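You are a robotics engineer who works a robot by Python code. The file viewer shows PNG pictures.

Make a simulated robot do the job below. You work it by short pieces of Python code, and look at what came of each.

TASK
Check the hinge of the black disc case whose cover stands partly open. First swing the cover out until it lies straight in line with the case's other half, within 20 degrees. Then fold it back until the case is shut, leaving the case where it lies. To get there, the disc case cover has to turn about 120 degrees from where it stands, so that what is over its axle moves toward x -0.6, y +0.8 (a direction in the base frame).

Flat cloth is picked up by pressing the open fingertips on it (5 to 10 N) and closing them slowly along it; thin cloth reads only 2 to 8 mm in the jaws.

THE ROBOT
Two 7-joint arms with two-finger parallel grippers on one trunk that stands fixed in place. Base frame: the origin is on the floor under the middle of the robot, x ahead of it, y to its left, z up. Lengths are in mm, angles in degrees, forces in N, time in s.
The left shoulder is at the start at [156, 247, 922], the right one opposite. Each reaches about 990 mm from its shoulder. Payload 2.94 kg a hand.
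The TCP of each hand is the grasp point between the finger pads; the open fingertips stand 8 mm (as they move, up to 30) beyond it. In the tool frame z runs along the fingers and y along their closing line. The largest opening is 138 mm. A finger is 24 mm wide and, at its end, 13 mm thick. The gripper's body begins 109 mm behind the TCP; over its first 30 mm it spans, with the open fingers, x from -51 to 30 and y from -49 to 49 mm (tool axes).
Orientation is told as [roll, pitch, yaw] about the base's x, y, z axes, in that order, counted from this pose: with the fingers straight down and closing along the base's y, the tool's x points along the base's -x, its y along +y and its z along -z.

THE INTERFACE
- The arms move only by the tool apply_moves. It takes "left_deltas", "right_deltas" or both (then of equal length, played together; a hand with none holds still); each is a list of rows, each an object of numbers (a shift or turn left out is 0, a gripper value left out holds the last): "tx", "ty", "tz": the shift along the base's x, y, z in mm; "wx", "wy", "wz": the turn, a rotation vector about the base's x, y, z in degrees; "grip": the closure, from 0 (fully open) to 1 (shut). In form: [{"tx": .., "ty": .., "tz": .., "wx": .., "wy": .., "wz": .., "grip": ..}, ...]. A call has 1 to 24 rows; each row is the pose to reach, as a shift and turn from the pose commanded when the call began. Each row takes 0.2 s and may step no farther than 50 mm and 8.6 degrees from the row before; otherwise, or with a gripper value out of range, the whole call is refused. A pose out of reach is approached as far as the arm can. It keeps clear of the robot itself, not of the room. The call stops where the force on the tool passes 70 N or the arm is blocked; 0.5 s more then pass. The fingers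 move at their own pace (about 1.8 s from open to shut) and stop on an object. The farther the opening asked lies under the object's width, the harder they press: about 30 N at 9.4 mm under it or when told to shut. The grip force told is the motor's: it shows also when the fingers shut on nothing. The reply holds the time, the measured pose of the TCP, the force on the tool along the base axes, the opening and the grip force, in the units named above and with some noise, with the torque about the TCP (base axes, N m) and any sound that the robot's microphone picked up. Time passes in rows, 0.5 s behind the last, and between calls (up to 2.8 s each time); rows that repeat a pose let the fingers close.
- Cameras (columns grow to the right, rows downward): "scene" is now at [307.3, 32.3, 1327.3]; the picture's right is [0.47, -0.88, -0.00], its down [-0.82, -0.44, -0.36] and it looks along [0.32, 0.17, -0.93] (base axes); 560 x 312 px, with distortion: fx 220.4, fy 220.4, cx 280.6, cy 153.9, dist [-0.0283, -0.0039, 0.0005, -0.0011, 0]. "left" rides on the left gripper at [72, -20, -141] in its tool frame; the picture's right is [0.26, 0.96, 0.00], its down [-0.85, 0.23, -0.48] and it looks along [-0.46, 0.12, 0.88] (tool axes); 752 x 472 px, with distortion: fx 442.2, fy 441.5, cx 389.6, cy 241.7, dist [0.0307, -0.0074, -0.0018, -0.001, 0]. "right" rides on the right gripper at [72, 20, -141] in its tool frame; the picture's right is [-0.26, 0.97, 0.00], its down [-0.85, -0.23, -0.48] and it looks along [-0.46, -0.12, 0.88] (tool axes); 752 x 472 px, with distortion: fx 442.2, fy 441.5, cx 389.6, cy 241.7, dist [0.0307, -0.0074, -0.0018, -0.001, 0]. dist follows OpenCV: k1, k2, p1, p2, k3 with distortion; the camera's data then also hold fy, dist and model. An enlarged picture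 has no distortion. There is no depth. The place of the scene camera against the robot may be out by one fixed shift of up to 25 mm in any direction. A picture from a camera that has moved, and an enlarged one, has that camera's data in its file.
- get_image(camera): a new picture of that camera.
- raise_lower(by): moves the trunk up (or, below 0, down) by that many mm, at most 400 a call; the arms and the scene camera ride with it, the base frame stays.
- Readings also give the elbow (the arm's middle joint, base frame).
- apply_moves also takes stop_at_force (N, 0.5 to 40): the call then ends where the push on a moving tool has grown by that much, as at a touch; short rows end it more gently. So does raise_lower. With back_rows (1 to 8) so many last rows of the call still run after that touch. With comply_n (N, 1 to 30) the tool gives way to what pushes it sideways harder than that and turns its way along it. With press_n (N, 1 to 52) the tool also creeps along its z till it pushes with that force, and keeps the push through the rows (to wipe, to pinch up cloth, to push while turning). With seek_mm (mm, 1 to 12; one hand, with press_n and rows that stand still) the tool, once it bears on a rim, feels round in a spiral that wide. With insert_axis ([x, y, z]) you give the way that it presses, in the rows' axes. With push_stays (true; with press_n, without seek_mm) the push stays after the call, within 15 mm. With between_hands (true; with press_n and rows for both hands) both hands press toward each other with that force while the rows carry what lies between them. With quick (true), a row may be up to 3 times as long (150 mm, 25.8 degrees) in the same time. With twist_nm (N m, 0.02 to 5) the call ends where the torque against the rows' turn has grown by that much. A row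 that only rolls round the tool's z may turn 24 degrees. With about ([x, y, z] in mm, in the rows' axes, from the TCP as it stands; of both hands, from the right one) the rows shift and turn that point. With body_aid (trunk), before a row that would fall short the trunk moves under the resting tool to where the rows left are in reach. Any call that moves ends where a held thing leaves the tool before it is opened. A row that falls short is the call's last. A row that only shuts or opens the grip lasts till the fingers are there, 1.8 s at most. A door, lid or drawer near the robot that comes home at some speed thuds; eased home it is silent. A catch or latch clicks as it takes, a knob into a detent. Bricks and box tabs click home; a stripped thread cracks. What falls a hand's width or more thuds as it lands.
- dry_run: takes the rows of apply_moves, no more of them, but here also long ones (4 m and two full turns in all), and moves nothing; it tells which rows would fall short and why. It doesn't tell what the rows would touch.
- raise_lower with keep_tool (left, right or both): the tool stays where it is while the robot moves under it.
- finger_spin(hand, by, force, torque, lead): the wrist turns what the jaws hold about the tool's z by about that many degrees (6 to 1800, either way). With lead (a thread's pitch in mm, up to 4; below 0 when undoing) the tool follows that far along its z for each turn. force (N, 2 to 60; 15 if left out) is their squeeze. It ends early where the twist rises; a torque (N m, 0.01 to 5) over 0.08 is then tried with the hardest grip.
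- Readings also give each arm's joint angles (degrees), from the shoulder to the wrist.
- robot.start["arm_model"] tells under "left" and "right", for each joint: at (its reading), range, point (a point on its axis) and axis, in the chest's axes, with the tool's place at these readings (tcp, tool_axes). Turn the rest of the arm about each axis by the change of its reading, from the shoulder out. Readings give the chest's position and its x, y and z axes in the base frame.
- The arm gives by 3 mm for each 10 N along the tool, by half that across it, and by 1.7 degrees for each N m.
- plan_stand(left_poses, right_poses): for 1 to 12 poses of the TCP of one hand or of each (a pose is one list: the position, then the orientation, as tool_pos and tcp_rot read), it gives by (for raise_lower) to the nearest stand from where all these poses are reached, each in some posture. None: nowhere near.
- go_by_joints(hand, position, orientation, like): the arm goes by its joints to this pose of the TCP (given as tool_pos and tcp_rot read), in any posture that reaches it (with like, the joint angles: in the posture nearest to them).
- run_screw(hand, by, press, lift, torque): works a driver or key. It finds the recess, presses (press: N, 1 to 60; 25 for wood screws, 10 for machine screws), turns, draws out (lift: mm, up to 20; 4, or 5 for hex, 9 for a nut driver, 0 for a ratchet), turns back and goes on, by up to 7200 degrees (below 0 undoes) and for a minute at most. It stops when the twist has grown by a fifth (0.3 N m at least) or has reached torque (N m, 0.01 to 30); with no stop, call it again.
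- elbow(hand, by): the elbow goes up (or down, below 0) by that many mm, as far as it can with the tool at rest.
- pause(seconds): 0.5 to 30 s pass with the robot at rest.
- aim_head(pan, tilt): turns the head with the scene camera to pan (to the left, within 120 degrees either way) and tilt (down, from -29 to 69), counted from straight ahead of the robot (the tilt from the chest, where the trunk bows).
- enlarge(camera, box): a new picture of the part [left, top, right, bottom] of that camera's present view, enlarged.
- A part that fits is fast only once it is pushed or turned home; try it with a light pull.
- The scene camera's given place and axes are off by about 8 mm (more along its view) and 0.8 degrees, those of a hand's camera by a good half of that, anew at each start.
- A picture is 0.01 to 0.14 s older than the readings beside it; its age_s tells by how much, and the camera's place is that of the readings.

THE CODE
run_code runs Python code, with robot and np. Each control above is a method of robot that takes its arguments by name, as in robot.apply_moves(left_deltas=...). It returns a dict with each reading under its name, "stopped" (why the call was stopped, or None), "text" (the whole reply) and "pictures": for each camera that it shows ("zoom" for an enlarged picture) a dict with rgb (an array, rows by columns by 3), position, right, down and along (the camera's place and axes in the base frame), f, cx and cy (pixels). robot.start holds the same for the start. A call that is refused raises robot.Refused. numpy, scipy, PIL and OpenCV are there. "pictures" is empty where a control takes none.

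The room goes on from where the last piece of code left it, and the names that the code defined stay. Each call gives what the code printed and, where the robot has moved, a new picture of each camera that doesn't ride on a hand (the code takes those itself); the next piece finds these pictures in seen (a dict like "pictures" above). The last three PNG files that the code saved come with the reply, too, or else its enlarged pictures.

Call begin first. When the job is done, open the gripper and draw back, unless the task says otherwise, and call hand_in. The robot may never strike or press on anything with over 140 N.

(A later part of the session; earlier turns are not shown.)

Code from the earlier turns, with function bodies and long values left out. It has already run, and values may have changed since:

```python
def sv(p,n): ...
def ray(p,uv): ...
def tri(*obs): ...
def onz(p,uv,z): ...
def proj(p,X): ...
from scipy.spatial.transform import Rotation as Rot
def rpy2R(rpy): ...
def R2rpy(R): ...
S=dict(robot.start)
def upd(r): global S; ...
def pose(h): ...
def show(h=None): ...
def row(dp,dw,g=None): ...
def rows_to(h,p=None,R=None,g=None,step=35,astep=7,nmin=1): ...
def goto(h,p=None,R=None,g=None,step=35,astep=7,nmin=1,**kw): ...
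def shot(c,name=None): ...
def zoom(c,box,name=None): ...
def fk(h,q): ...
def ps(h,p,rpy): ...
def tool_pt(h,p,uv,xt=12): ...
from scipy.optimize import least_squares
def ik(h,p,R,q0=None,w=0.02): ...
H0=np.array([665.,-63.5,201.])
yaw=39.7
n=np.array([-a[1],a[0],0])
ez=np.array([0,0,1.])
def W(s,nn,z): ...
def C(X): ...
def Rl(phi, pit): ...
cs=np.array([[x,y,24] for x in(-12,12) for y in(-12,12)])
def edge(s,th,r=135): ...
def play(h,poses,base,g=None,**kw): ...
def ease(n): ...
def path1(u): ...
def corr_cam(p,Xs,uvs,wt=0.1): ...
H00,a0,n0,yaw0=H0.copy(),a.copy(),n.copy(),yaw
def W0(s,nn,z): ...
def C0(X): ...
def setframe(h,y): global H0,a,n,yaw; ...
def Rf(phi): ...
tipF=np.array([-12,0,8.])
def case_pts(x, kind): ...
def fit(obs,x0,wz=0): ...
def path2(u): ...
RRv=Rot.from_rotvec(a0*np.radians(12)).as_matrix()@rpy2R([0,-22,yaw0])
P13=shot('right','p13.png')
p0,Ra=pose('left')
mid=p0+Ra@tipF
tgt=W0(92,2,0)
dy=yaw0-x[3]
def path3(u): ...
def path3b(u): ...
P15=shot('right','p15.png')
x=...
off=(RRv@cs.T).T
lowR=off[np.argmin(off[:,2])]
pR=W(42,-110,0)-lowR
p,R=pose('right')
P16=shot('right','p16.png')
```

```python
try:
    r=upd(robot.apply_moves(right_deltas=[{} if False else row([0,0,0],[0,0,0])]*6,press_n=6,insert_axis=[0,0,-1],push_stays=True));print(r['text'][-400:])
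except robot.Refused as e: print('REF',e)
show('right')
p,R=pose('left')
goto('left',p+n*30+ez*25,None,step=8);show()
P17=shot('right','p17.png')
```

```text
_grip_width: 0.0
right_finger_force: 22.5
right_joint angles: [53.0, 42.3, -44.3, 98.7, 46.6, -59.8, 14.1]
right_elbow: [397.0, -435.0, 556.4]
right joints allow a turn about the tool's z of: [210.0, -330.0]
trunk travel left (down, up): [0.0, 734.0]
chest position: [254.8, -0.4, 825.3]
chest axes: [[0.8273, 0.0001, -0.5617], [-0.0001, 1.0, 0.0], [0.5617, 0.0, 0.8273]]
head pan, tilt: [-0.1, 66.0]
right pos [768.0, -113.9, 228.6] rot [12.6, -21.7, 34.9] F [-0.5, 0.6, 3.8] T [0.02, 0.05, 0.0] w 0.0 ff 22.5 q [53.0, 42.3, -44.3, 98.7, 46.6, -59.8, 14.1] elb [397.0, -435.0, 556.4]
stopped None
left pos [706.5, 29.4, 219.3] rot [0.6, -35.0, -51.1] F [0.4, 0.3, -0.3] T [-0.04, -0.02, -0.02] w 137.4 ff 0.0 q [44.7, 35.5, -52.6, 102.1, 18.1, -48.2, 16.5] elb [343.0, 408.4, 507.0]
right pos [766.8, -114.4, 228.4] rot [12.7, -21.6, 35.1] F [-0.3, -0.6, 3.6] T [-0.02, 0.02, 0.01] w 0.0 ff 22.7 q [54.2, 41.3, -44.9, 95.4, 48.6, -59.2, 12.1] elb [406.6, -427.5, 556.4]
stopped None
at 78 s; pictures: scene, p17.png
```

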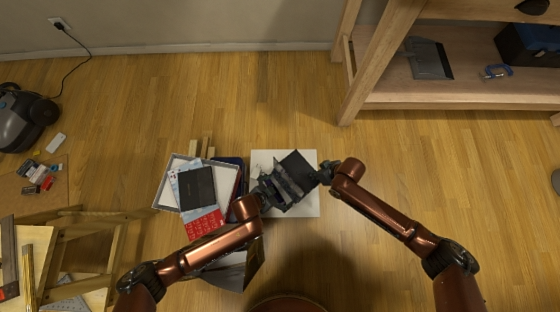

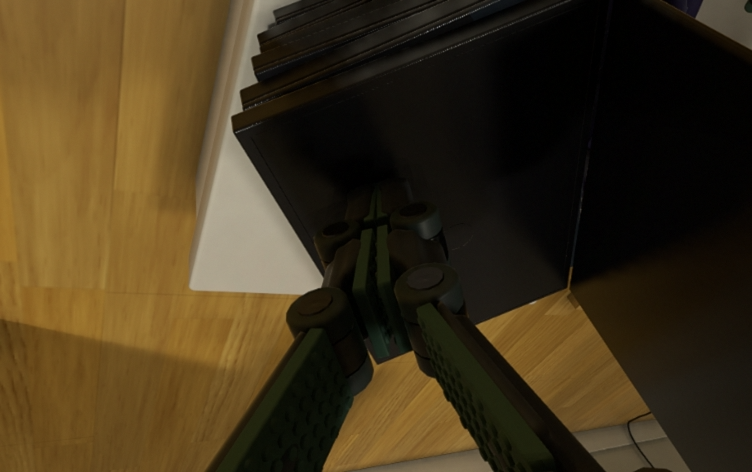

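```python
print(S['chest position'],S['chest axes'])
def grid(xs,ys,zs): return np.array([[x,y,z] for x in xs for y in ys for z in zs],float)
def handcloud(h,w=30):
    sg=-1 if h=='left' else 1
    pts=[grid(np.linspace(-51,30,5),np.linspace(-49,49,5),np.linspace(-109,-190,5)),
         grid(np.linspace(30,95,4),sg*np.linspace(-8,48,4),np.linspace(-130,-180,3)),
         grid([-13,13],[-w/2-13,w/2+13],[24,0]),grid([-14,14],[-w/2-23,w/2+23],[-20,-56]),grid([-14,14],[-45,45],[-85,-109])]
    pts.append(np.array([[55*np.cos(t),55*np.sin(t),z] for t in np.linspace(0,6.28,13) for z in (-200,-240,-280,-310)]))
    return np.vstack(pts)
def dbox(P,lo,hi): return np.linalg.norm(np.maximum(0,np.maximum(np.array(lo)-P,P-np.array(hi))),axis=1).min()
def clear(h,p,R,q,w=30):
    P=handcloud(h,w)@R.T+p
    pts=fk(h,q)[2];el=np.array(pts[3]);wr=pts[5]
    fa=np.array([pts[4]+(wr-pts[4])*u for u in np.linspace(-0.4,1,12)])
    o='right' if h=='left' else 'left';po,Ro=pose(o);Po=handcloud(o,S[o+'_grip_width'])@Ro.T+po
    return dict(bag=round(dbox(P,[300,135,0],[475,430,368])),bagarm=round(dbox(fa,[300,135,0],[475,430,368])-50),pile=round(dbox(P,[490,215,0],[900,520,260])),other=round(np.linalg.norm(P[:,None]-Po[None],axis=2).min()),low=round(P[:,2].min()))
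def Rc(phi,pit,flip):
    R=Rl(phi,pit)
    return R@np.diag([-1.,-1,1]) if flip else R
for flip in (0,1):
  for s in (95,125):
    q=np.array(S['left_joint angles']);q[6]+=-90 if flip else 90
    for th,phi,pit in [(88,5,10),(120,18,5),(150,30,0),(180,40,0),(180,45,-10)]:
        R=Rc(phi,pit,flip);p=edge(s,th,130)-4*R[:,2]
        q,e=ik('left',p,R,q);print(flip,s,th,phi,pit,q,round(e,1),clear('left',p,R,q))
```

```text
[237.4, -0.5, 826.3] [[0.8394, -0.0001, -0.5435], [0.0001, 1.0, 0.0], [0.5435, -0.0001, 0.8394]]
0 95 88 5 10 [ 69.7  23.5 -54.6  99.9  30.2 -99.8 112. ] 0.0 {'bag': 240, 'bagarm': 99, 'pile': 194, 'other': 50, 'low': 307}
0 95 120 18 5 [ 53.7  35.4 -49.8 116.2  25.7 -85.1 109.9] 0.0 {'bag': 156, 'bagarm': 67, 'pile': 139, 'other': 122, 'low': 285}
0 95 150 30 0 [ 39.2  42.8 -45.7 117.2  24.1 -60.3 103. ] 0.0 {'bag': 85, 'bagarm': 66, 'pile': 79, 'other': 169, 'low': 235}
0 95 180 40 0 [ 30.6  40.9 -44.4 106.7  19.8 -36.9  96.7] 0.0 {'bag': 33, 'bagarm': 2, 'pile': 0, 'other': 185, 'low': 168}
0 95 180 45 -10 [ 38.9  50.8 -53.7 104.1  42.2 -22.8  87.8] 0.0 {'bag': 46, 'bagarm': 18, 'pile': 0, 'other': 187, 'low': 166}
0 125 88 5 10 [ 70.8  25.7 -53.7  97.9  32.3 -97.6 109.8] 0.0 {'bag': 251, 'bagarm': 112, 'pile': 176, 'other': 59, 'low': 307}
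0 125 120 18 5 [ 54.7  37.4 -47.9 114.1  28.8 -83.  107.5] 0.0 {'bag': 174, 'bagarm': 77, 'pile': 122, 'other': 133, 'low': 285}
0 125 150 30 0 [ 40.4  44.1 -43.4 115.   28.5 -59.   99.9] 0.0 {'bag': 99, 'bagarm': 74, 'pile': 64, 'other': 178, 'low': 235}
0 125 180 40 0 [ 32.3  42.2 -42.5 104.9  25.7 -36.2  92.7] 0.0 {'bag': 54, 'bagarm': 11, 'pile': 0, 'other': 191, 'low': 168}
0 125 180 45 -10 [ 40.5  51.6 -51.2 101.9  52.3 -23.6  79.2] 0.0 {'bag': 70, 'bagarm': 30, 'pile': 0, 'other': 192, 'low': 166}
1 95 88 5 10 [ 69.7  23.5 -54.6  99.8  30.3 -99.8 -68. ] 0.0 {'bag': 234, 'bagarm': 100, 'pile': 194, 'other': 50, 'low': 307}
1 95 120 18 5 [ 53.7  35.4 -49.8 116.2  25.7 -85.1 -70.1] 0.0 {'bag': 146, 'bagarm': 67, 'pile': 139, 'other': 122, 'low': 285}
1 95 150 30 0 [ 39.2  42.8 -45.7 117.2  24.1 -60.4 -77. ] 0.0 {'bag': 79, 'bagarm': 66, 'pile': 79, 'other': 169, 'low': 235}
1 95 180 40 0 [ 30.6  41.  -44.4 106.7  19.8 -36.9 -83.3] 0.0 {'bag': 33, 'bagarm': 2, 'pile': 9, 'other': 185, 'low': 168}
1 95 180 45 -10 [ 39.   50.8 -53.6 104.   42.3 -22.8 -92.2] 0.0 {'bag': 50, 'bagarm': 18, 'pile': 0, 'other': 187, 'low': 166}
1 125 88 5 10 [ 70.8  25.7 -53.7  97.9  32.3 -97.6 -70.3] 0.0 {'bag': 243, 'bagarm': 112, 'pile': 176, 'other': 63, 'low': 307}
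1 125 120 18 5 [ 54.8  37.4 -47.9 114.1  28.8 -83.  -72.5] 0.0 {'bag': 161, 'bagarm': 77, 'pile': 122, 'other': 133, 'low': 285}
1 125 150 30 0 [ 40.4  44.1 -43.4 115.   28.5 -59.  -80.1] 0.0 {'bag': 102, 'bagarm': 74, 'pile': 64, 'other': 178, 'low': 235}
1 125 180 40 0 [ 32.3  42.2 -42.5 104.8  25.7 -36.2 -87.4] 0.0 {'bag': 54, 'bagarm': 11, 'pile': 0, 'other': 191, 'low': 168}
1 125 180 45 -10 [  40.5   51.6  -51.2  101.9   52.3  -23.6 -100.8] 0.0 {'bag': 72, 'bagarm': 30, 'pile': 0, 'other': 192, 'low': 166}
at 78 s; pictures: none, as the robot has not moved
```

```python
def cage(s,th,phi,pit,g,flip,l=17,L=23.5,play=0.5):
    t=np.radians(th);f=np.radians(phi)
    o=n*np.sin(t)+ez*np.cos(t);d=-n*np.sin(f)-ez*np.cos(f);e=n*np.cos(f)-ez*np.sin(f)
    dl=t-np.pi/2-f
    gap=g*np.cos(dl)-3-l*abs(np.sin(dl))
    R=Rc(phi,pit,flip)
    T=edge(s,th)+(3+gap*play)*o-(g/2)*e-(L-l)*R[:,2]
    return T,R,gap
for flip in (0,1):
  for s in (70,95,120):
    q=np.array(S['left_joint angles']);q[6]+=-90 if flip else 90
    for th,phi,pit in [(177,28,0),(177,32,0),(177,32,-8)]:
        p,R,gap=cage(s,th,phi,pit,46,flip)
        q,e=ik('left',p,R,q);print(flip,s,th,phi,pit,round(gap,1),q,round(e,1),clear('left',p,R,q,46))
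```

```text
0 70 177 28 0 6.1 [ 40.5  41.6 -53.3 111.1  19.2 -55.7 107.9] 0.0 {'bag': 64, 'bagarm': 40, 'pile': 46, 'other': 163, 'low': 180}
0 70 177 32 0 9.5 [ 37.8  42.1 -52.3 110.8  17.  -50.  107.3] 0.0 {'bag': 52, 'bagarm': 32, 'pile': 37, 'other': 164, 'low': 179}
0 70 177 32 -8 9.5 [ 42.3  46.5 -53.6 110.   32.7 -45.7 100.9] 0.0 {'bag': 55, 'bagarm': 47, 'pile': 28, 'other': 164, 'low': 177}
0 95 177 28 0 6.1 [ 42.1  43.4 -52.5 109.6  22.7 -54.  106.3] 0.0 {'bag': 70, 'bagarm': 46, 'pile': 36, 'other': 164, 'low': 180}
0 95 177 32 0 9.5 [ 39.4  43.8 -51.4 109.3  20.7 -48.4 105.6] 0.0 {'bag': 59, 'bagarm': 38, 'pile': 28, 'other': 165, 'low': 179}
0 95 177 32 -8 9.5 [ 44.   48.1 -53.  108.2  37.1 -44.3  98.4] 0.0 {'bag': 72, 'bagarm': 56, 'pile': 19, 'other': 166, 'low': 177}
0 120 177 28 0 6.1 [ 43.7  45.1 -51.9 107.9  26.3 -52.3 104.5] 0.0 {'bag': 83, 'bagarm': 55, 'pile': 32, 'other': 169, 'low': 180}
0 120 177 32 0 9.5 [ 41.1  45.5 -50.7 107.7  24.6 -46.8 103.7] 0.0 {'bag': 74, 'bagarm': 45, 'pile': 25, 'other': 170, 'low': 179}
0 120 177 32 -8 9.5 [ 45.8  49.5 -52.5 106.1  41.6 -43.   95.4] 0.0 {'bag': 91, 'bagarm': 66, 'pile': 18, 'other': 170, 'low': 177}
1 70 177 28 0 6.1 [ 40.5  41.6 -53.3 111.   19.2 -55.7 -72.1] 0.0 {'bag': 51, 'bagarm': 40, 'pile': 51, 'other': 163, 'low': 180}
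1 70 177 32 0 9.5 [ 37.8  42.1 -52.3 110.8  17.  -50.  -72.7] 0.0 {'bag': 44, 'bagarm': 32, 'pile': 43, 'other': 164, 'low': 179}
1 70 177 32 -8 9.5 [ 42.3  46.5 -53.6 110.   32.8 -45.7 -79.1] 0.0 {'bag': 64, 'bagarm': 47, 'pile': 31, 'other': 164, 'low': 177}
1 95 177 28 0 6.1 [ 42.1  43.4 -52.5 109.6  22.7 -54.  -73.7] 0.0 {'bag': 70, 'bagarm': 46, 'pile': 44, 'other': 164, 'low': 180}
1 95 177 32 0 9.5 [ 39.4  43.8 -51.4 109.3  20.7 -48.4 -74.4] 0.0 {'bag': 63, 'bagarm': 38, 'pile': 36, 'other': 165, 'low': 179}
1 95 177 32 -8 9.5 [ 44.   48.1 -53.  108.2  37.1 -44.3 -81.6] 0.0 {'bag': 83, 'bagarm': 56, 'pile': 27, 'other': 166, 'low': 177}
1 120 177 28 0 6.1 [ 43.7  45.1 -51.9 107.9  26.4 -52.3 -75.5] 0.0 {'bag': 90, 'bagarm': 55, 'pile': 35, 'other': 169, 'low': 180}
1 120 177 32 0 9.5 [ 41.1  45.5 -50.7 107.7  24.6 -46.8 -76.3] 0.0 {'bag': 83, 'bagarm': 45, 'pile': 26, 'other': 170, 'low': 179}
1 120 177 32 -8 9.5 [ 45.8  49.5 -52.5 106.1  41.6 -43.  -84.6] 0.0 {'bag': 103, 'bagarm': 66, 'pile': 20, 'other': 170, 'low': 177}
at 78 s; pictures: none, as the robot has not moved
```

```python
p,R=pose('left')
goto('left',W(100,70,200),Rf(15),step=25);show('left')
G=lambda w:1-w/138
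pc,Rc0,gap=cage(100,88,4,6,24,0);print(gap,C(pc))
goto('left',W(100,50,215),Rc(8,5,0),g=G(24),astep=6);show('left')
goto('left',pc-45*Rc0[:,2],Rc0,g=G(24),step=12);show()
print(S['chest position'])
L18=shot('left','l18.png');P18=shot('right','p18.png')
print(proj(L18,[edge(0,88),edge(100,88),edge(190,88)]))
```

```text
left pos [706.6, 63.0, 396.4] rot [0.0, -14.3, -50.2] F [-0.5, -0.5, -0.1] T [-0.03, 0.0, -0.02] w 137.4 ff 0.2 q [64.6, 44.1, -49.1, 125.2, 44.6, -92.1, 27.4] elb [454.9, 424.2, 597.0]
stopped None
19.09154161328845 [ 99.3  -3.7 142.6]
left pos [711.7, 39.0, 421.0] rot [-7.6, -5.3, 39.5] F [0.0, 0.3, -0.2] T [0.0, 0.01, 0.01] w 23.8 ff 0.1 q [61.9, 23.3, -39.3, 122.0, 30.1, -117.5, 107.3] elb [442.5, 310.2, 534.0]
stopped None
left pos [745.5, 0.6, 388.1] rot [-4.3, -6.1, 39.9] F [0.4, 0.0, 0.0] T [0.01, -0.01, -0.01] w 23.8 ff 0.0 q [65.7, 16.4, -40.9, 107.5, 25.4, -114.7, 104.0] elb [455.7, 259.5, 533.7]
right pos [770.5, -118.5, 229.1] rot [12.6, -21.5, 34.8] F [0.6, -1.4, 5.1] T [-0.04, -0.04, 0.01] w 0.0 ff 23.2 q [52.4, 42.7, -43.7, 100.2, 45.8, -60.4, 14.6] elb [393.1, -438.3, 555.4]
stopped None
[263.1, -0.0, 825.4]
[[469.2 -75.4]
 [390.4 181.9]
 [349.  316.1]]
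at 87 s; pictures: scene, l18.png, p18.png
```

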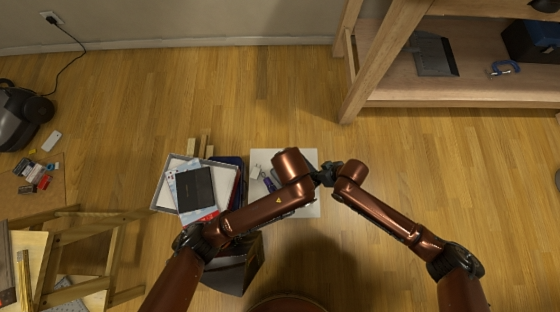

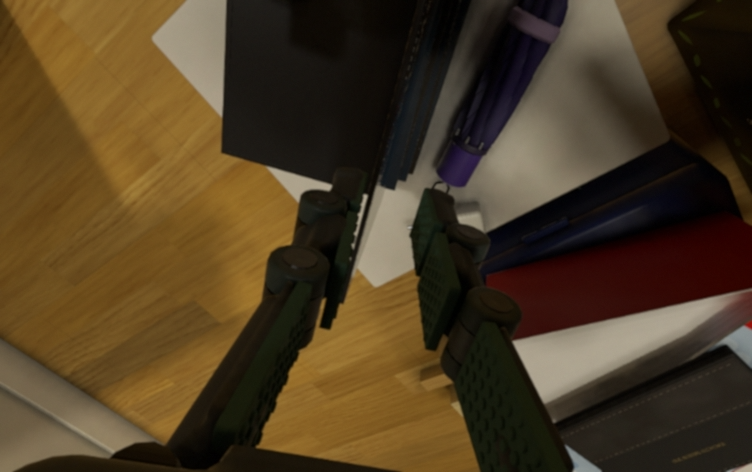

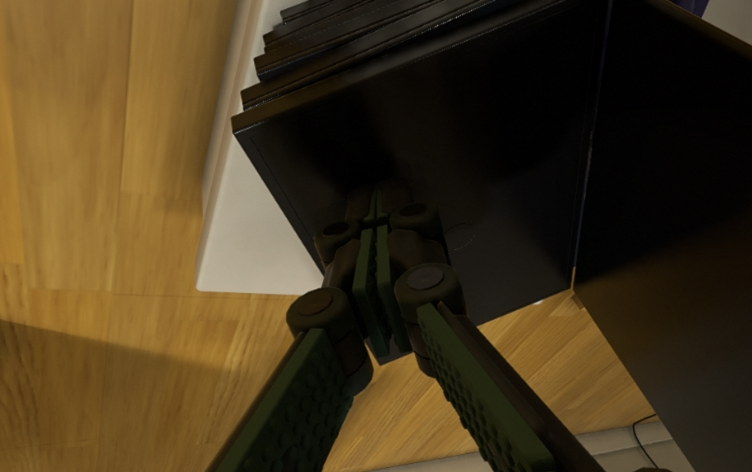

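```python
def fit_tray(p,obs):
    k=[('b',s,r,0) for (s,r),uv in obs];uv=[uv for _,uv in obs]
    s=least_squares(lambda x:(proj(p,case_pts([x[0],x[1],201,x[2],0],k))-np.array(uv)).ravel(),[H0[0],H0[1],yaw])
    print('tray',s.x,'C0',C0([s.x[0],s.x[1],201]),'res',np.abs(s.fun).max().round(1));return s.x
t=fit_tray(P18,[((0,135),(234,133)),((190,0),(573,288)),((190,135),(380,364))])
t16=fit_tray(P16,[((0,135),(244,131)),((190,0),(577,286)),((190,135),(386,363))])
setframe([t[0],t[1],201],t[2])
Q18=zoom('left',[280,40,520,300],'q18.png')
for th in(84,86,88,90):print(th,proj(Q18,[edge(60,th),edge(100,th),edge(150,th)]).ravel())
```

```text
tray [673.  -65.9  39.1] C0 [ 4.6 -6.9  0. ] res 1.2
tray [668.1 -61.   39.2] C0 [ 4.  -0.1  0. ] res 2.2
84 [335.4  76.9 296.2 231.9 257.7 384.3]
86 [355.   83.5 313.7 237.8 273.1 389.6]
88 [374.7  90.  331.3 243.5 288.6 394.5]
90 [394.4  96.2 349.  248.9 304.3 399.1]
at 87 s; pictures: q18.png
```

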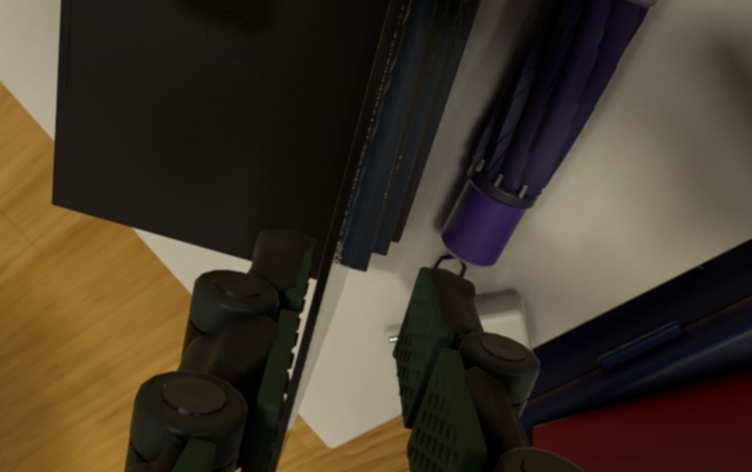

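```python
pc,Rc0,gap=cage(100,87.5,4,6,24,0)
goto('left',pc-35*Rc0[:,2],Rc0,step=6)
goto('left',pc,Rc0,step=6,stop_at_force=3);show()
L19=shot('left','l19.png')
def prm(th):
    phi=np.interp(th,[87.5,110,140,165,180],[4,14,25,30,31]);pit=np.interp(th,[87.5,140],[6,0])
    return phi,pit
def cpath(th,g,play_=0.5):
    phi,pit=prm(th);p,R,gap=cage(100,th,phi,pit,g,0,play=play_);return p,R
play('left',[cpath(87.5+(122-87.5)*u,24) for u in ease(20)],cpath(87.5,24));show()
L20=shot('left','l20.png');P20=shot('right','p20.png')
```

```text
left pos [751.0, -4.9, 343.6] rot [-4.0, -6.1, 39.3] F [-1.0, 0.1, 0.4] T [-0.02, -0.01, -0.01] w 23.8 ff 0.0 q [64.4, 15.7, -42.8, 101.2, 23.2, -108.2, 102.0] elb [448.8, 257.6, 532.9]
right pos [769.7, -116.5, 229.1] rot [12.7, -21.5, 34.7] F [-0.3, -1.1, 6.5] T [-0.03, 0.0, 0.02] w 0.0 ff 22.9 q [52.4, 42.6, -43.7, 100.2, 45.7, -60.4, 14.7] elb [396.0, -439.5, 553.2]
stopped None
left pos [703.2, 51.9, 320.5] rot [-18.4, -2.1, 39.4] F [-0.1, 0.3, -0.1] T [0.03, -0.03, 0.0] w 23.8 ff 0.1 q [46.0, 25.3, -37.2, 117.5, 21.5, -92.0, 96.6] elb [352.0, 351.2, 489.3]
right pos [766.4, -115.0, 228.2] rot [12.7, -21.8, 35.0] F [-1.3, -0.1, 5.0] T [0.05, 0.06, -0.04] w 0.0 ff 22.7 q [52.7, 42.1, -44.0, 98.8, 46.4, -59.8, 13.8] elb [394.4, -438.9, 553.4]
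stopped None
at 94 s; pictures: scene, l19.png, l20.png, p20.png
```

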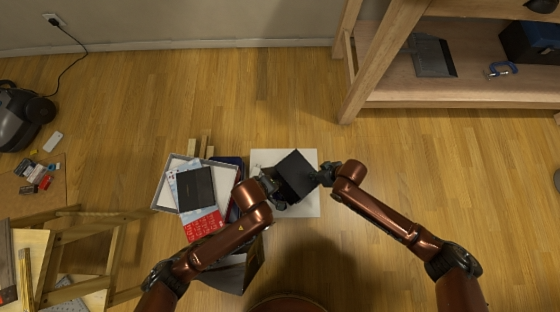

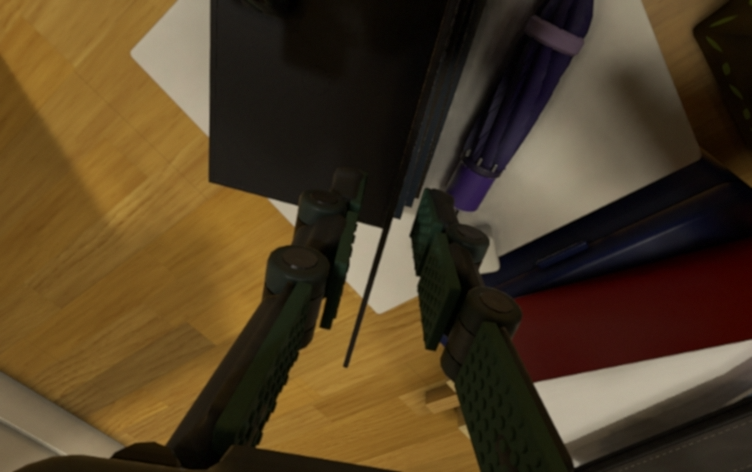

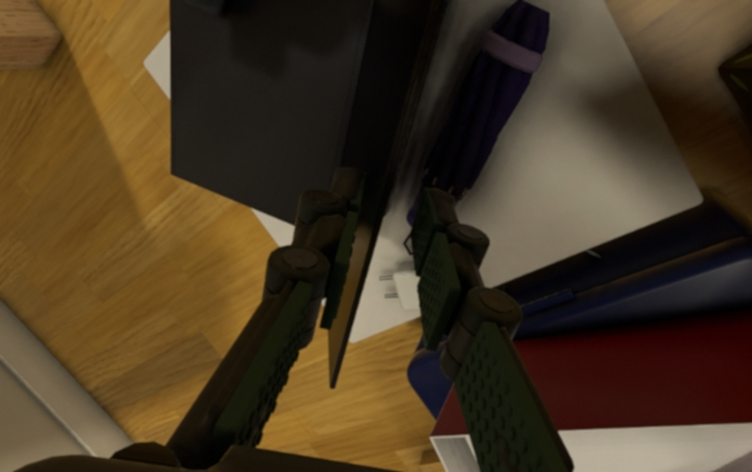

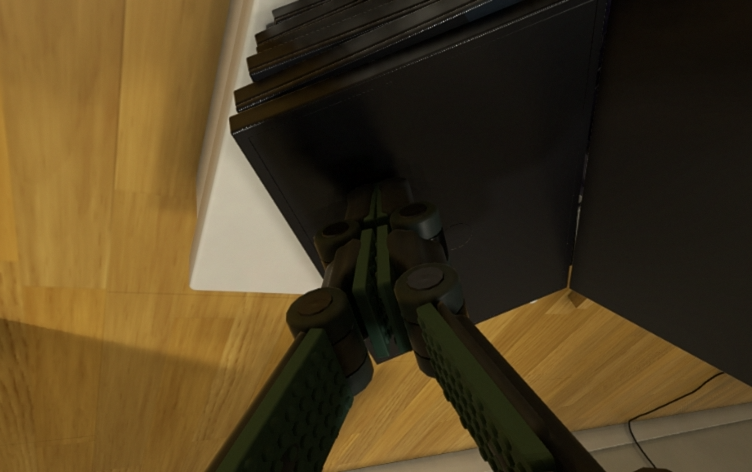

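```python
r=upd(robot.elbow(hand='left',by=110));show();print(S['chest position'])
p,R=pose('left');print(clear('left',p,R,S['left_joint angles']))
print(p-cpath(122,24)[0])
P21=shot('right','p21.png');L21=shot('left','l21.png')
t=fit_tray(P20,[((0,135),(232,133)),((190,0),(569,287)),((190,135),(378,363))])
```

```text
left pos [704.2, 55.3, 318.7] rot [-18.3, -1.9, 39.8] F [0.5, 1.0, 0.6] T [-0.02, 0.01, 0.01] w 23.8 ff 0.2 q [65.6, 47.7, -64.7, 119.9, 33.9, -74.4, 123.2] elb [452.7, 441.5, 609.7]
right pos [770.8, -117.1, 228.8] rot [12.8, -21.3, 34.8] F [0.9, 1.8, 7.4] T [0.05, 0.02, 0.03] w 0.0 ff 23.0 q [53.2, 42.2, -44.0, 98.1, 47.4, -60.0, 13.3] elb [398.8, -434.2, 554.7]
stopped None
[254.5, 0.2, 825.9]
{'bag': 162, 'bagarm': 137, 'pile': 136, 'other': 128, 'low': 287}
[-0.9  2.6 -0.8]
tray [668.9 -63.3  39.1] C0 [ 3.2 -2.3  0. ] res 3.0
at 96 s; pictures: scene, p21.png, l21.png
```

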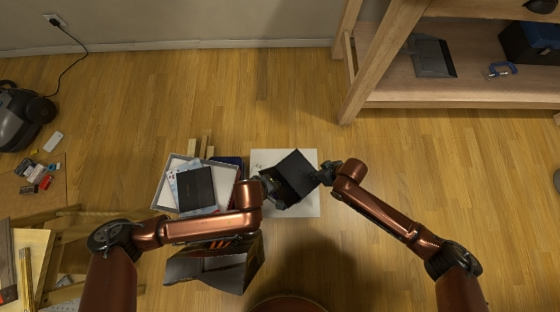

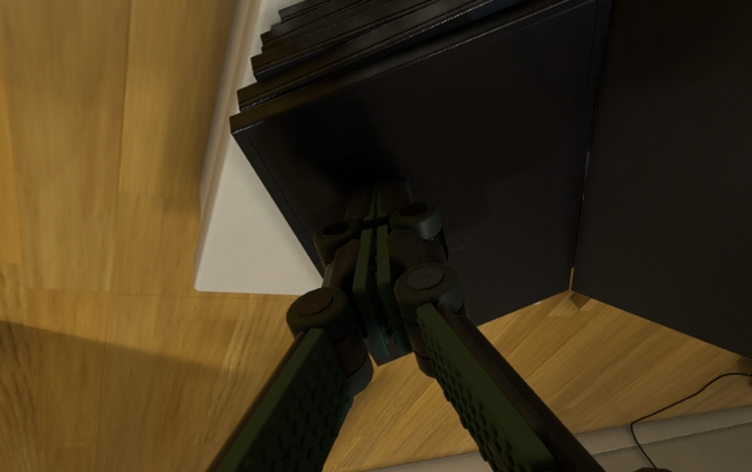

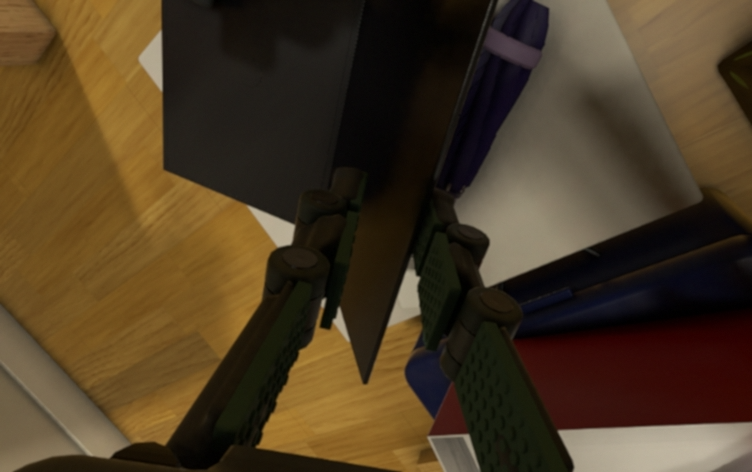

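```python
setframe(W0(4,-5,0),39.1)
def cp(th,g=50,l=20):
    phi,pit=prm(th);p,R,gap=cage(100,th,phi,pit,g,0,l=l,play=0);return p,R
p0,Ra=pose('left')
pa,Rb=cp(131)
print(C(p0),C(pa))
goto('left',pa,Rb,g=G(50),step=3,astep=1,nmin=6);show('left')
L22=shot('left','l22.png')
play('left',[cp(131+(155-131)*u) for u in ease(16)],cp(131));show()
p,R=pose('left');print(clear('left',p,R,S['left_joint angles'],50))
L23=shot('left','l23.png');P23=shot('right','p23.png')
```

```text
[101.3  72.4 117.7] [ 99.9  68.9 112.4]
left pos [703.6, 50.7, 312.8] rot [-21.6, -0.8, 39.4] F [0.1, -0.2, -0.8] T [0.02, 0.01, 0.01] w 49.9 ff 0.2 q [62.5, 48.5, -63.4, 121.1, 30.9, -70.8, 122.4] elb [435.8, 448.6, 602.1]
stopped None
left pos [682.6, 76.3, 270.9] rot [-28.3, -0.2, 38.8] F [0.0, -0.6, 0.2] T [-0.04, 0.01, -0.04] w 49.9 ff 0.2 q [52.1, 51.1, -61.9, 118.5, 22.6, -56.6, 119.3] elb [383.6, 478.5, 584.9]
right pos [767.1, -113.5, 229.2] rot [12.8, -21.6, 35.1] F [-1.6, 0.4, 5.5] T [0.03, 0.02, -0.01] w 0.0 ff 22.8 q [52.8, 42.2, -43.9, 98.8, 46.9, -60.0, 13.4] elb [394.7, -434.9, 554.9]
stopped None
{'bag': 105, 'bagarm': 98, 'pile': 85, 'other': 143, 'low': 232}
at 102 s; pictures: scene, l22.png, l23.png, p23.png
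```

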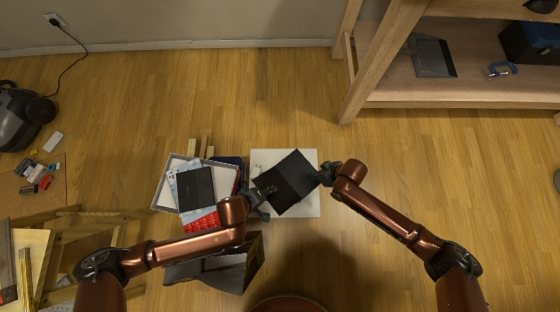

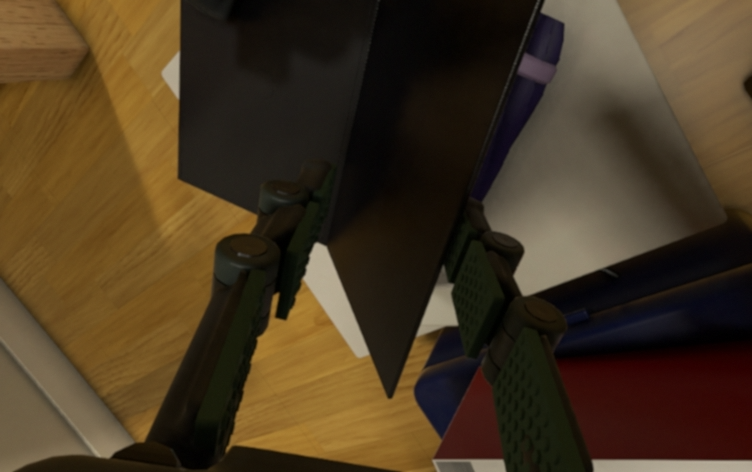

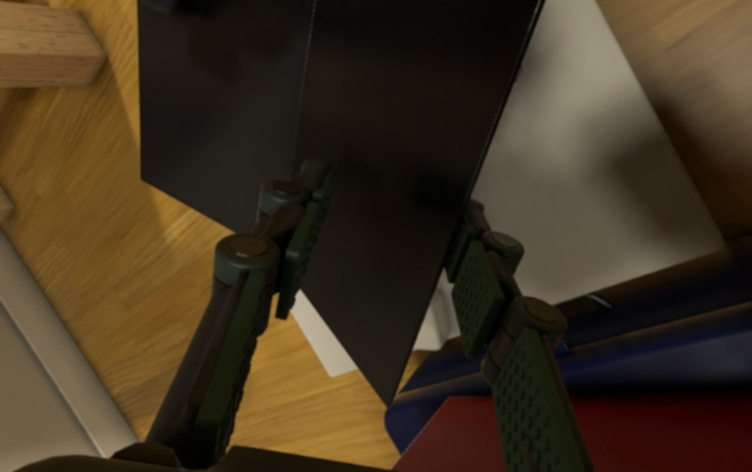

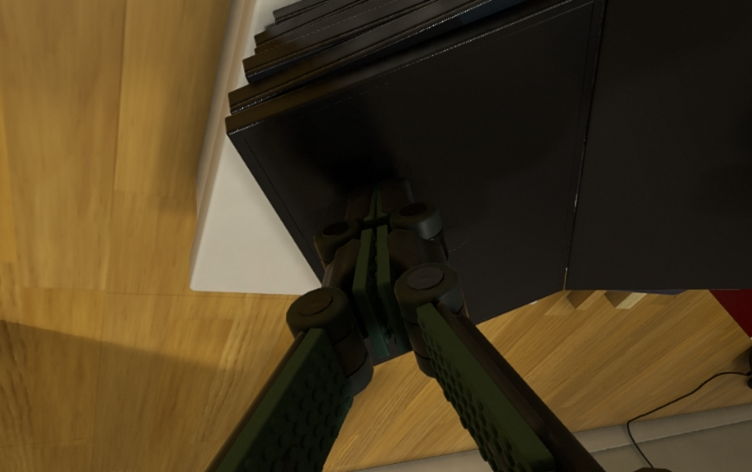

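```python
play('left',[cp(155+(176-155)*u) for u in ease(14)],cp(155));show()
p,R=pose('left');print(clear('left',p,R,S['left_joint angles'],50))
L24=shot('left','l24.png');P24=shot('right','p24.png')
Z24=zoom('scene',[235,135,345,225],'z24.png')
```

```text
left pos [675.1, 84.5, 224.5] rot [-31.2, 0.0, 38.7] F [-0.8, 1.2, -0.1] T [0.01, 0.0, 0.02] w 49.9 ff 0.2 q [47.4, 48.4, -61.2, 109.4, 19.9, -46.4, 115.6] elb [359.9, 472.8, 559.2]
right pos [766.8, -113.9, 229.2] rot [12.8, -21.3, 34.9] F [-1.7, 1.0, 5.4] T [0.01, 0.04, -0.02] w 0.0 ff 22.8 q [54.0, 41.2, -44.5, 95.4, 48.6, -59.7, 12.1] elb [400.0, -427.1, 554.4]
stopped None
{'bag': 71, 'bagarm': 58, 'pile': 39, 'other': 152, 'low': 184}
at 106 s; pictures: scene, l24.png, p24.png, z24.png
```

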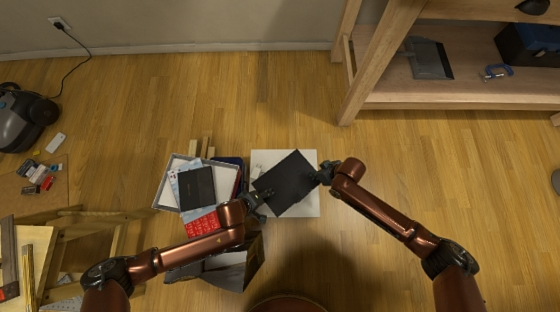

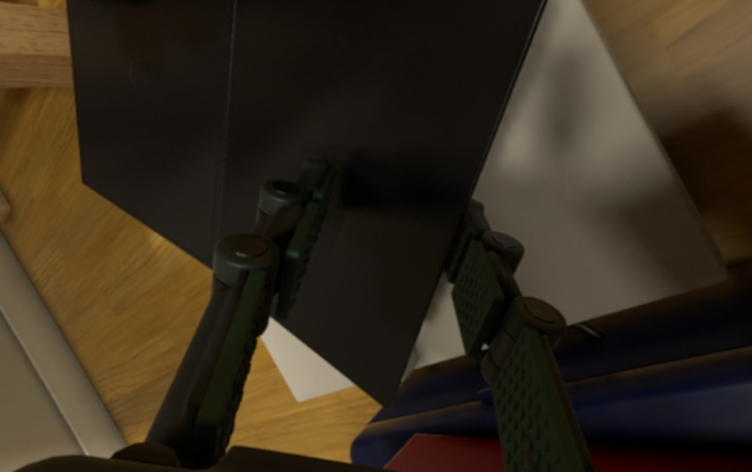

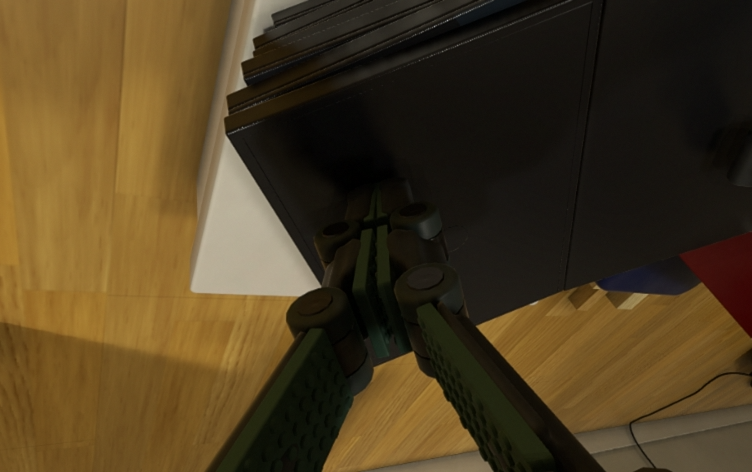

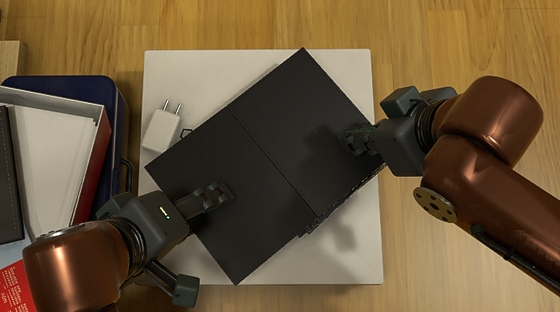

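```python
t=fit_tray(P24,[((0,135),(227,134)),((190,0),(565,289)),((190,135),(375,365))])
def ang_far(p,uv,t,s=190):
    h=np.array([t[0],t[1],201]);aa=np.array([np.cos(np.radians(t[2])),np.sin(np.radians(t[2])),0]);nn=np.array([-aa[1],aa[0],0])
    o,d=ray(p,uv);X=o+d*(s-(o-h)@aa)/(d@aa)-h
    return np.degrees(np.arctan2(X[2],-X@nn))%360,np.hypot(X[2],X@nn)
print(ang_far(P24,(750,233),t),ang_far(P24,(682,255),t))
print('corner',[C(x) if i==0 else x for i,x in enumerate(tri((P24,(750,233)),(L24,(385,407))))])
upd(robot.pause(seconds=1.5));show()
```

```text
tray [671.7 -64.7  38.7] C0 [ 4.4 -5.3  0. ] res 2.8
(np.float64(174.94589863786453), np.float64(119.8695559396753)) (np.float64(174.52870382867576), np.float64(75.8441468809259))
corner [array([198.4, 126.6,   3.4]), [3.7, 3.7]]
left pos [674.9, 86.2, 224.5] rot [-31.0, 0.1, 38.7] F [-1.0, 0.9, -0.8] T [0.01, -0.01, -0.02] w 50.5 ff 0.4 q [47.7, 48.3, -61.3, 108.9, 20.8, -46.2, 115.3] elb [359.5, 471.1, 563.1]
right pos [767.0, -115.6, 228.5] rot [12.7, -21.7, 35.0] F [0.8, -1.8, 4.0] T [-0.04, -0.04, 0.0] w 0.0 ff 22.9 q [54.1, 41.0, -44.5, 94.6, 48.9, -59.3, 11.5] elb [402.3, -426.7, 554.7]
stopped None
at 107 s; pictures: scene
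```

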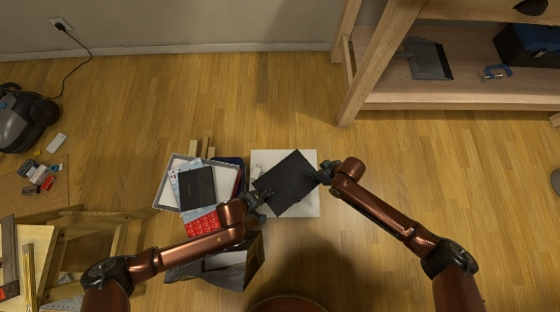

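```python
play('left',[cp(176+(140-176)*u) for u in ease(22)],cp(176),stop_at_force=6);show()
L25=shot('left','l25.png');P25=shot('right','p25.png')
```

```text
left pos [693.8, 62.8, 298.0] rot [-24.8, 0.2, 39.2] F [0.6, 0.8, 0.4] T [0.0, 0.04, -0.03] w 49.8 ff 0.0 q [58.8, 50.3, -63.0, 118.7, 30.0, -62.9, 120.2] elb [416.5, 467.0, 597.6]
right pos [768.6, -119.8, 229.3] rot [12.5, -21.2, 34.5] F [1.7, -0.4, 5.7] T [-0.09, -0.05, -0.01] w 0.0 ff 22.6 q [53.4, 41.7, -44.0, 96.8, 47.5, -60.0, 13.2] elb [401.1, -432.5, 556.9]
stopped None
at 113 s; pictures: scene, l25.png, p25.png
```

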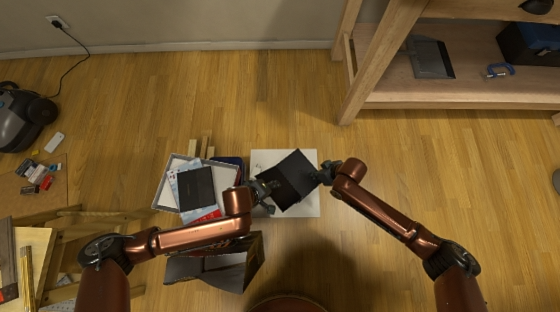

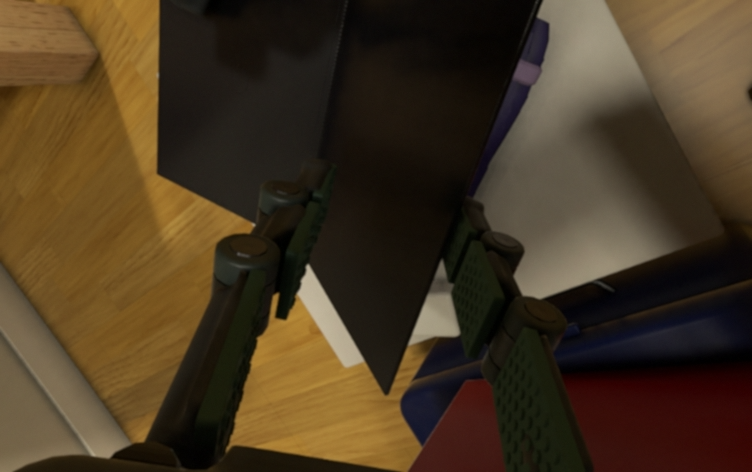

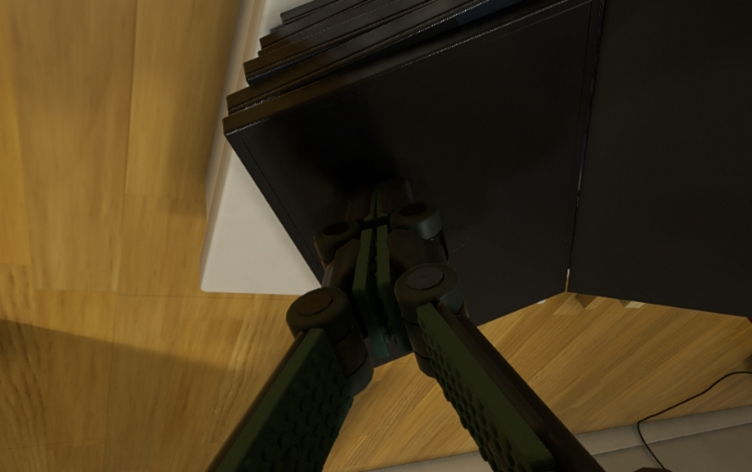

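```python
b=cp(140)
def cp2(th):
    p,R=cp(th);return p-n*4*min(1,(140-th)/20),R
play('left',[cp2(140+(84-140)*u) for u in ease(24)],b,stop_at_force=6);show()
p,R=pose('left');print(clear('left',p,R,S['left_joint angles'],50))
L26=shot('left','l26.png');P26=shot('right','p26.png')
```

```text
left pos [771.4, -35.3, 341.7] rot [-4.0, -6.1, 39.1] F [0.3, 0.7, 0.3] T [0.0, -0.03, 0.01] w 49.8 ff 0.1 q [85.6, 29.5, -68.5, 98.8, 48.0, -90.6, 123.2] elb [542.7, 298.8, 647.3]
right pos [768.6, -116.3, 228.3] rot [12.6, -21.4, 34.8] F [0.9, -0.9, 5.7] T [-0.05, 0.02, 0.0] w 0.0 ff 22.9 q [52.0, 42.5, -43.2, 100.5, 45.6, -60.7, 14.4] elb [389.0, -438.7, 555.4]
stopped None
{'bag': 285, 'bagarm': 206, 'pile': 220, 'other': 25, 'low': 314}
at 120 s; pictures: scene, l26.png, p26.png
```

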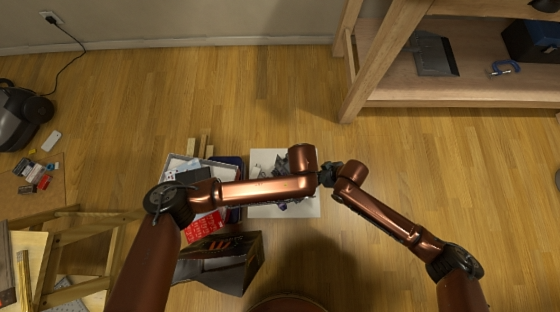

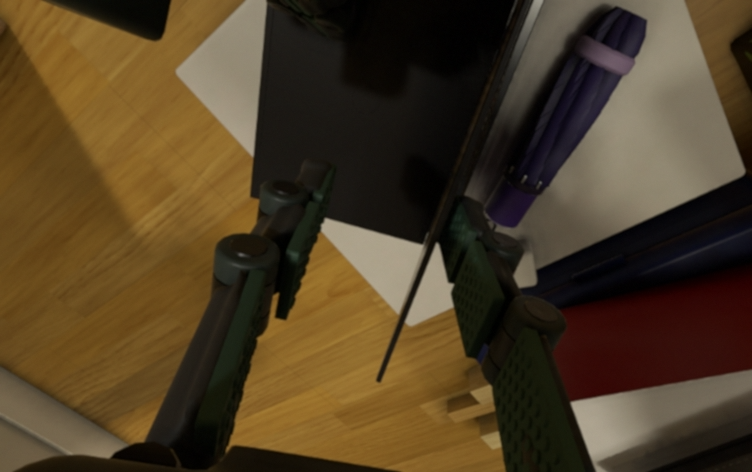

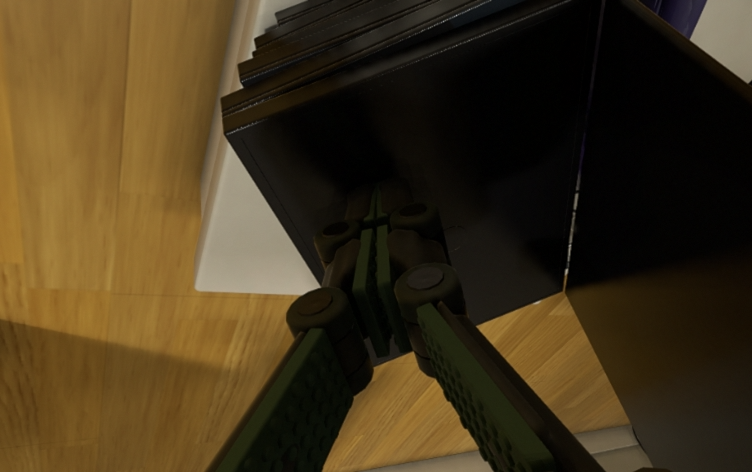

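```python
p,R=pose('left')
goto('left',p+n*18,None,step=5)
goto('left',p+n*22+ez*55,None,step=12)
upd(robot.apply_moves(right_deltas=[row([0,0,z],[0,0,0]) for z in (2,4,7,12,20,30)]))
goto('left',W(100,130,230),Rc(20,0,0),step=25);show()
goto('right',W0(-10,-120,170),RRv,step=20);show('right')
P27=shot('right','p27.png');L27=shot('left','l27.png')
Z27=zoom('scene',[255,140,335,220],'z27.png')
```

```text
left pos [664.7, 99.5, 432.6] rot [-20.1, 0.4, 39.1] F [-0.1, 0.6, 0.4] T [0.01, 0.01, -0.01] w 49.8 ff 0.0 q [64.2, 61.1, -53.8, 141.7, 44.5, -81.3, 126.4] elb [431.0, 507.3, 666.1]
right pos [767.8, -114.8, 261.7] rot [12.8, -21.6, 34.9] F [0.3, 0.8, 0.4] T [-0.02, -0.02, 0.0] w 0.0 ff 22.4 q [53.1, 45.0, -42.9, 105.2, 47.1, -63.3, 17.1] elb [399.5, -449.7, 566.6]
stopped None
right pos [733.3, -164.0, 368.7] rot [13.1, -21.5, 34.8] F [-0.4, -0.2, 0.1] T [0.0, 0.02, -0.01] w 0.0 ff 22.7 q [49.3, 58.4, -34.3, 124.3, 55.4, -70.2, 22.6] elb [371.7, -521.9, 623.3]
stopped None
at 129 s; pictures: scene, p27.png, l27.png, z27.png
```

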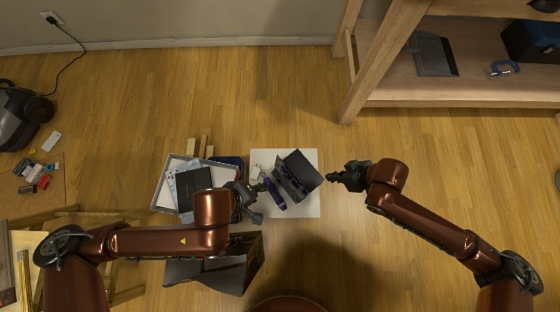

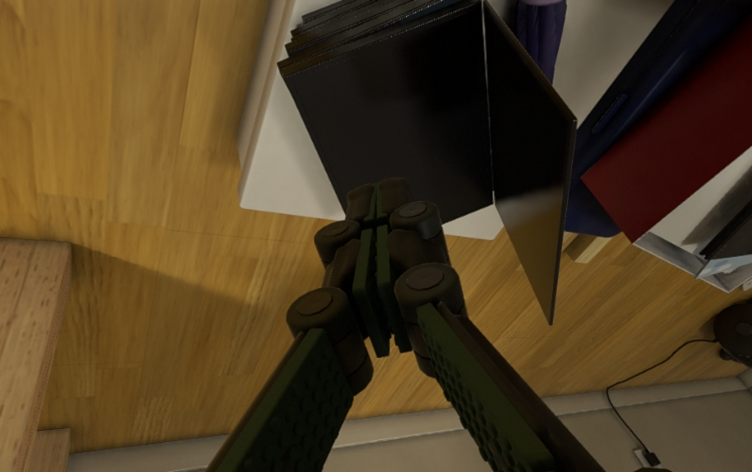

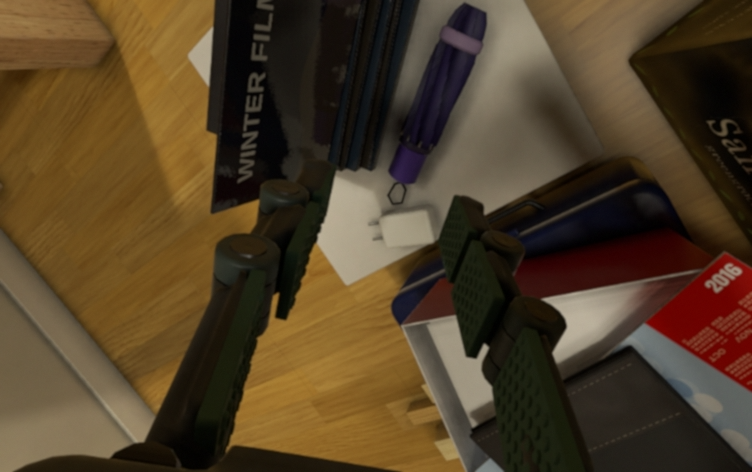

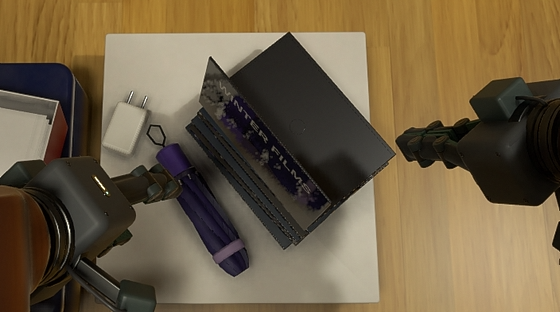

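```python
x=fit([(P27,[('c',190,135,0),('c',0,135,0),('b',0,135,0),('b',190,0,0),('b',0,0,0)],[(550,325),(573,122),(284,77),(492,204),(482,3)])],[*H0,yaw,84],wz=1)
setframe([x[0],x[1],201],x[3]);TH=x[4]
g2=24
def rcage(th,yoff,l=19,s=85):
    # yoff: distance of the cover's inner face from the inner pad
    phi=np.interp(th,[10,35,60,85],[-50,-42,-26,-7]);pit=np.interp(th,[10,85],[32,22])
    R=Rl(phi,pit);f=np.radians(phi);u=-n*np.sin(f)-ez*np.cos(f);e=R[:,1]
    corner=edge(s,th)+l*u-yoff*e
    return corner-R@np.array([12,-g2/2,23.5]),R
q=None
for th in (TH,60,35,20,10):
    p,R=rcage(th,0);q,e=ik('right',p,R,q);print(th,C(p),C(p+R@[12,-12,23.5]),C(p+R@[12,-25,23.5]),q,round(e,1),fk('right',q)[2][5],ps('right',p,R2rpy(R)))
```

```text
fit [673.5 -65.9 199.3  38.   82. ] C0 [ 5.  -7.3 -1.7] res 1.7
81.98682916884106 [ 87.1  -8.2 142.8] [ 85.  -15.8 114.9] [ 85.  -28.6 112.8] [ 59.7  38.3 -47.4 115.6  37.7 -77.6  33.7] 0.0 [ 693.6 -109.3  578.3] 0.0
60 [ 85.8 -59.9 128.8] [ 85.  -59.2  99.8] [ 85.  -70.9  94.1] [ 55.4  42.  -34.6 106.7  61.1 -66.5  17.6] 0.0 [ 754.  -208.3  538.6] 0.0
35 [  84.3 -106.6   90.9] [ 85.  -97.9  63.3] [  85.  -107.5   54.6] [ 54.4  38.3 -23.5  87.   83.4 -66.5  -4.4] 0.0 [ 801.3 -292.8  459.5] 0.0
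20 [  83.3 -124.    59.9] [  85.  -113.    33.2] [  85.  -121.9   23.7] [ 55.7  35.4 -20.6  75.3  89.6 -67.6 -14.6] 0.0 [ 811.5 -320.   412.3] None
10 [  82.7 -130.8   37.3] [  85.  -118.4   11.2] [  85.  -126.8    1.3] [ 57.3  33.  -18.8  66.   93.2 -68.9 -21.5] 0.0 [ 814.8 -333.5  378.4] None
at 129 s; pictures: scene
```

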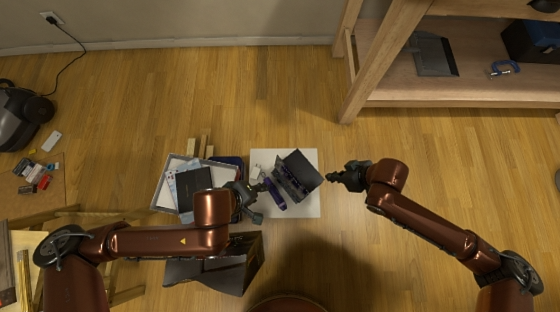

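```python
def rcage(th,yoff,l=20,s=75):
    phi=np.interp(th,[10,35,60,85],[-50,-42,-26,-7]);pit=np.interp(th,[10,85],[40,24])
    R=Rl(phi,pit);f=np.radians(phi);u=-n*np.sin(f)-ez*np.cos(f);e=R[:,1]
    corner=edge(s,th)+l*u-yoff*e
    return corner-R@np.array([12,-g2/2,23.5]),R
q=None
for th in (TH,60,35,20,12):
    p,R=rcage(th,0);q,e=ik('right',p,R,q);P=handcloud('right',24)@R.T+p
    print(th,C(p+R@[12,-12,23.5]),C(p+R@[12,-25,23.5]),q,round(e,1),ps('right',p,R2rpy(R)),P[:,2].min())
p0,Ra=pose('right')
poses=[rcage(th,0) for th in np.linspace(TH,10,16)]
print(robot.dry_run(right_deltas=[row(p-p0,Rot.from_matrix(R@Ra.T).as_rotvec(degrees=True)) for p,R in poses])['text'])
```

```text
81.98682916884106 [ 75.  -15.6 113.9] [ 75.  -28.4 111.8] [ 56.6  39.2 -46.7 118.   34.9 -75.6  33.6] 0.0 0.0 311.98558370702926
60 [ 75.  -58.7  98.9] [ 75.  -70.4  93.2] [ 51.3  43.6 -34.  110.   58.6 -61.6  18.2] 0.0 0.0 293.40663639421876
35 [ 75.  -97.2  62.6] [  75.  -106.9   53.9] [ 48.8  39.5 -22.   92.1  83.1 -59.9  -4.8] 0.0 0.0 254.14291384824762
20 [  75.  -112.3   32.5] [  75.  -121.2   23. ] [ 49.1  36.3 -18.4  81.5  90.4 -60.5 -15.3] 0.0 None 223.31478735634255
12 [  75.  -116.9   15. ] [  75.  -125.3    5.2] [ 49.7  34.3 -16.5  75.2  93.9 -61.3 -20.9] 0.0 None 205.5114382306138
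every row is in reach
at 129 s; pictures: scene
```

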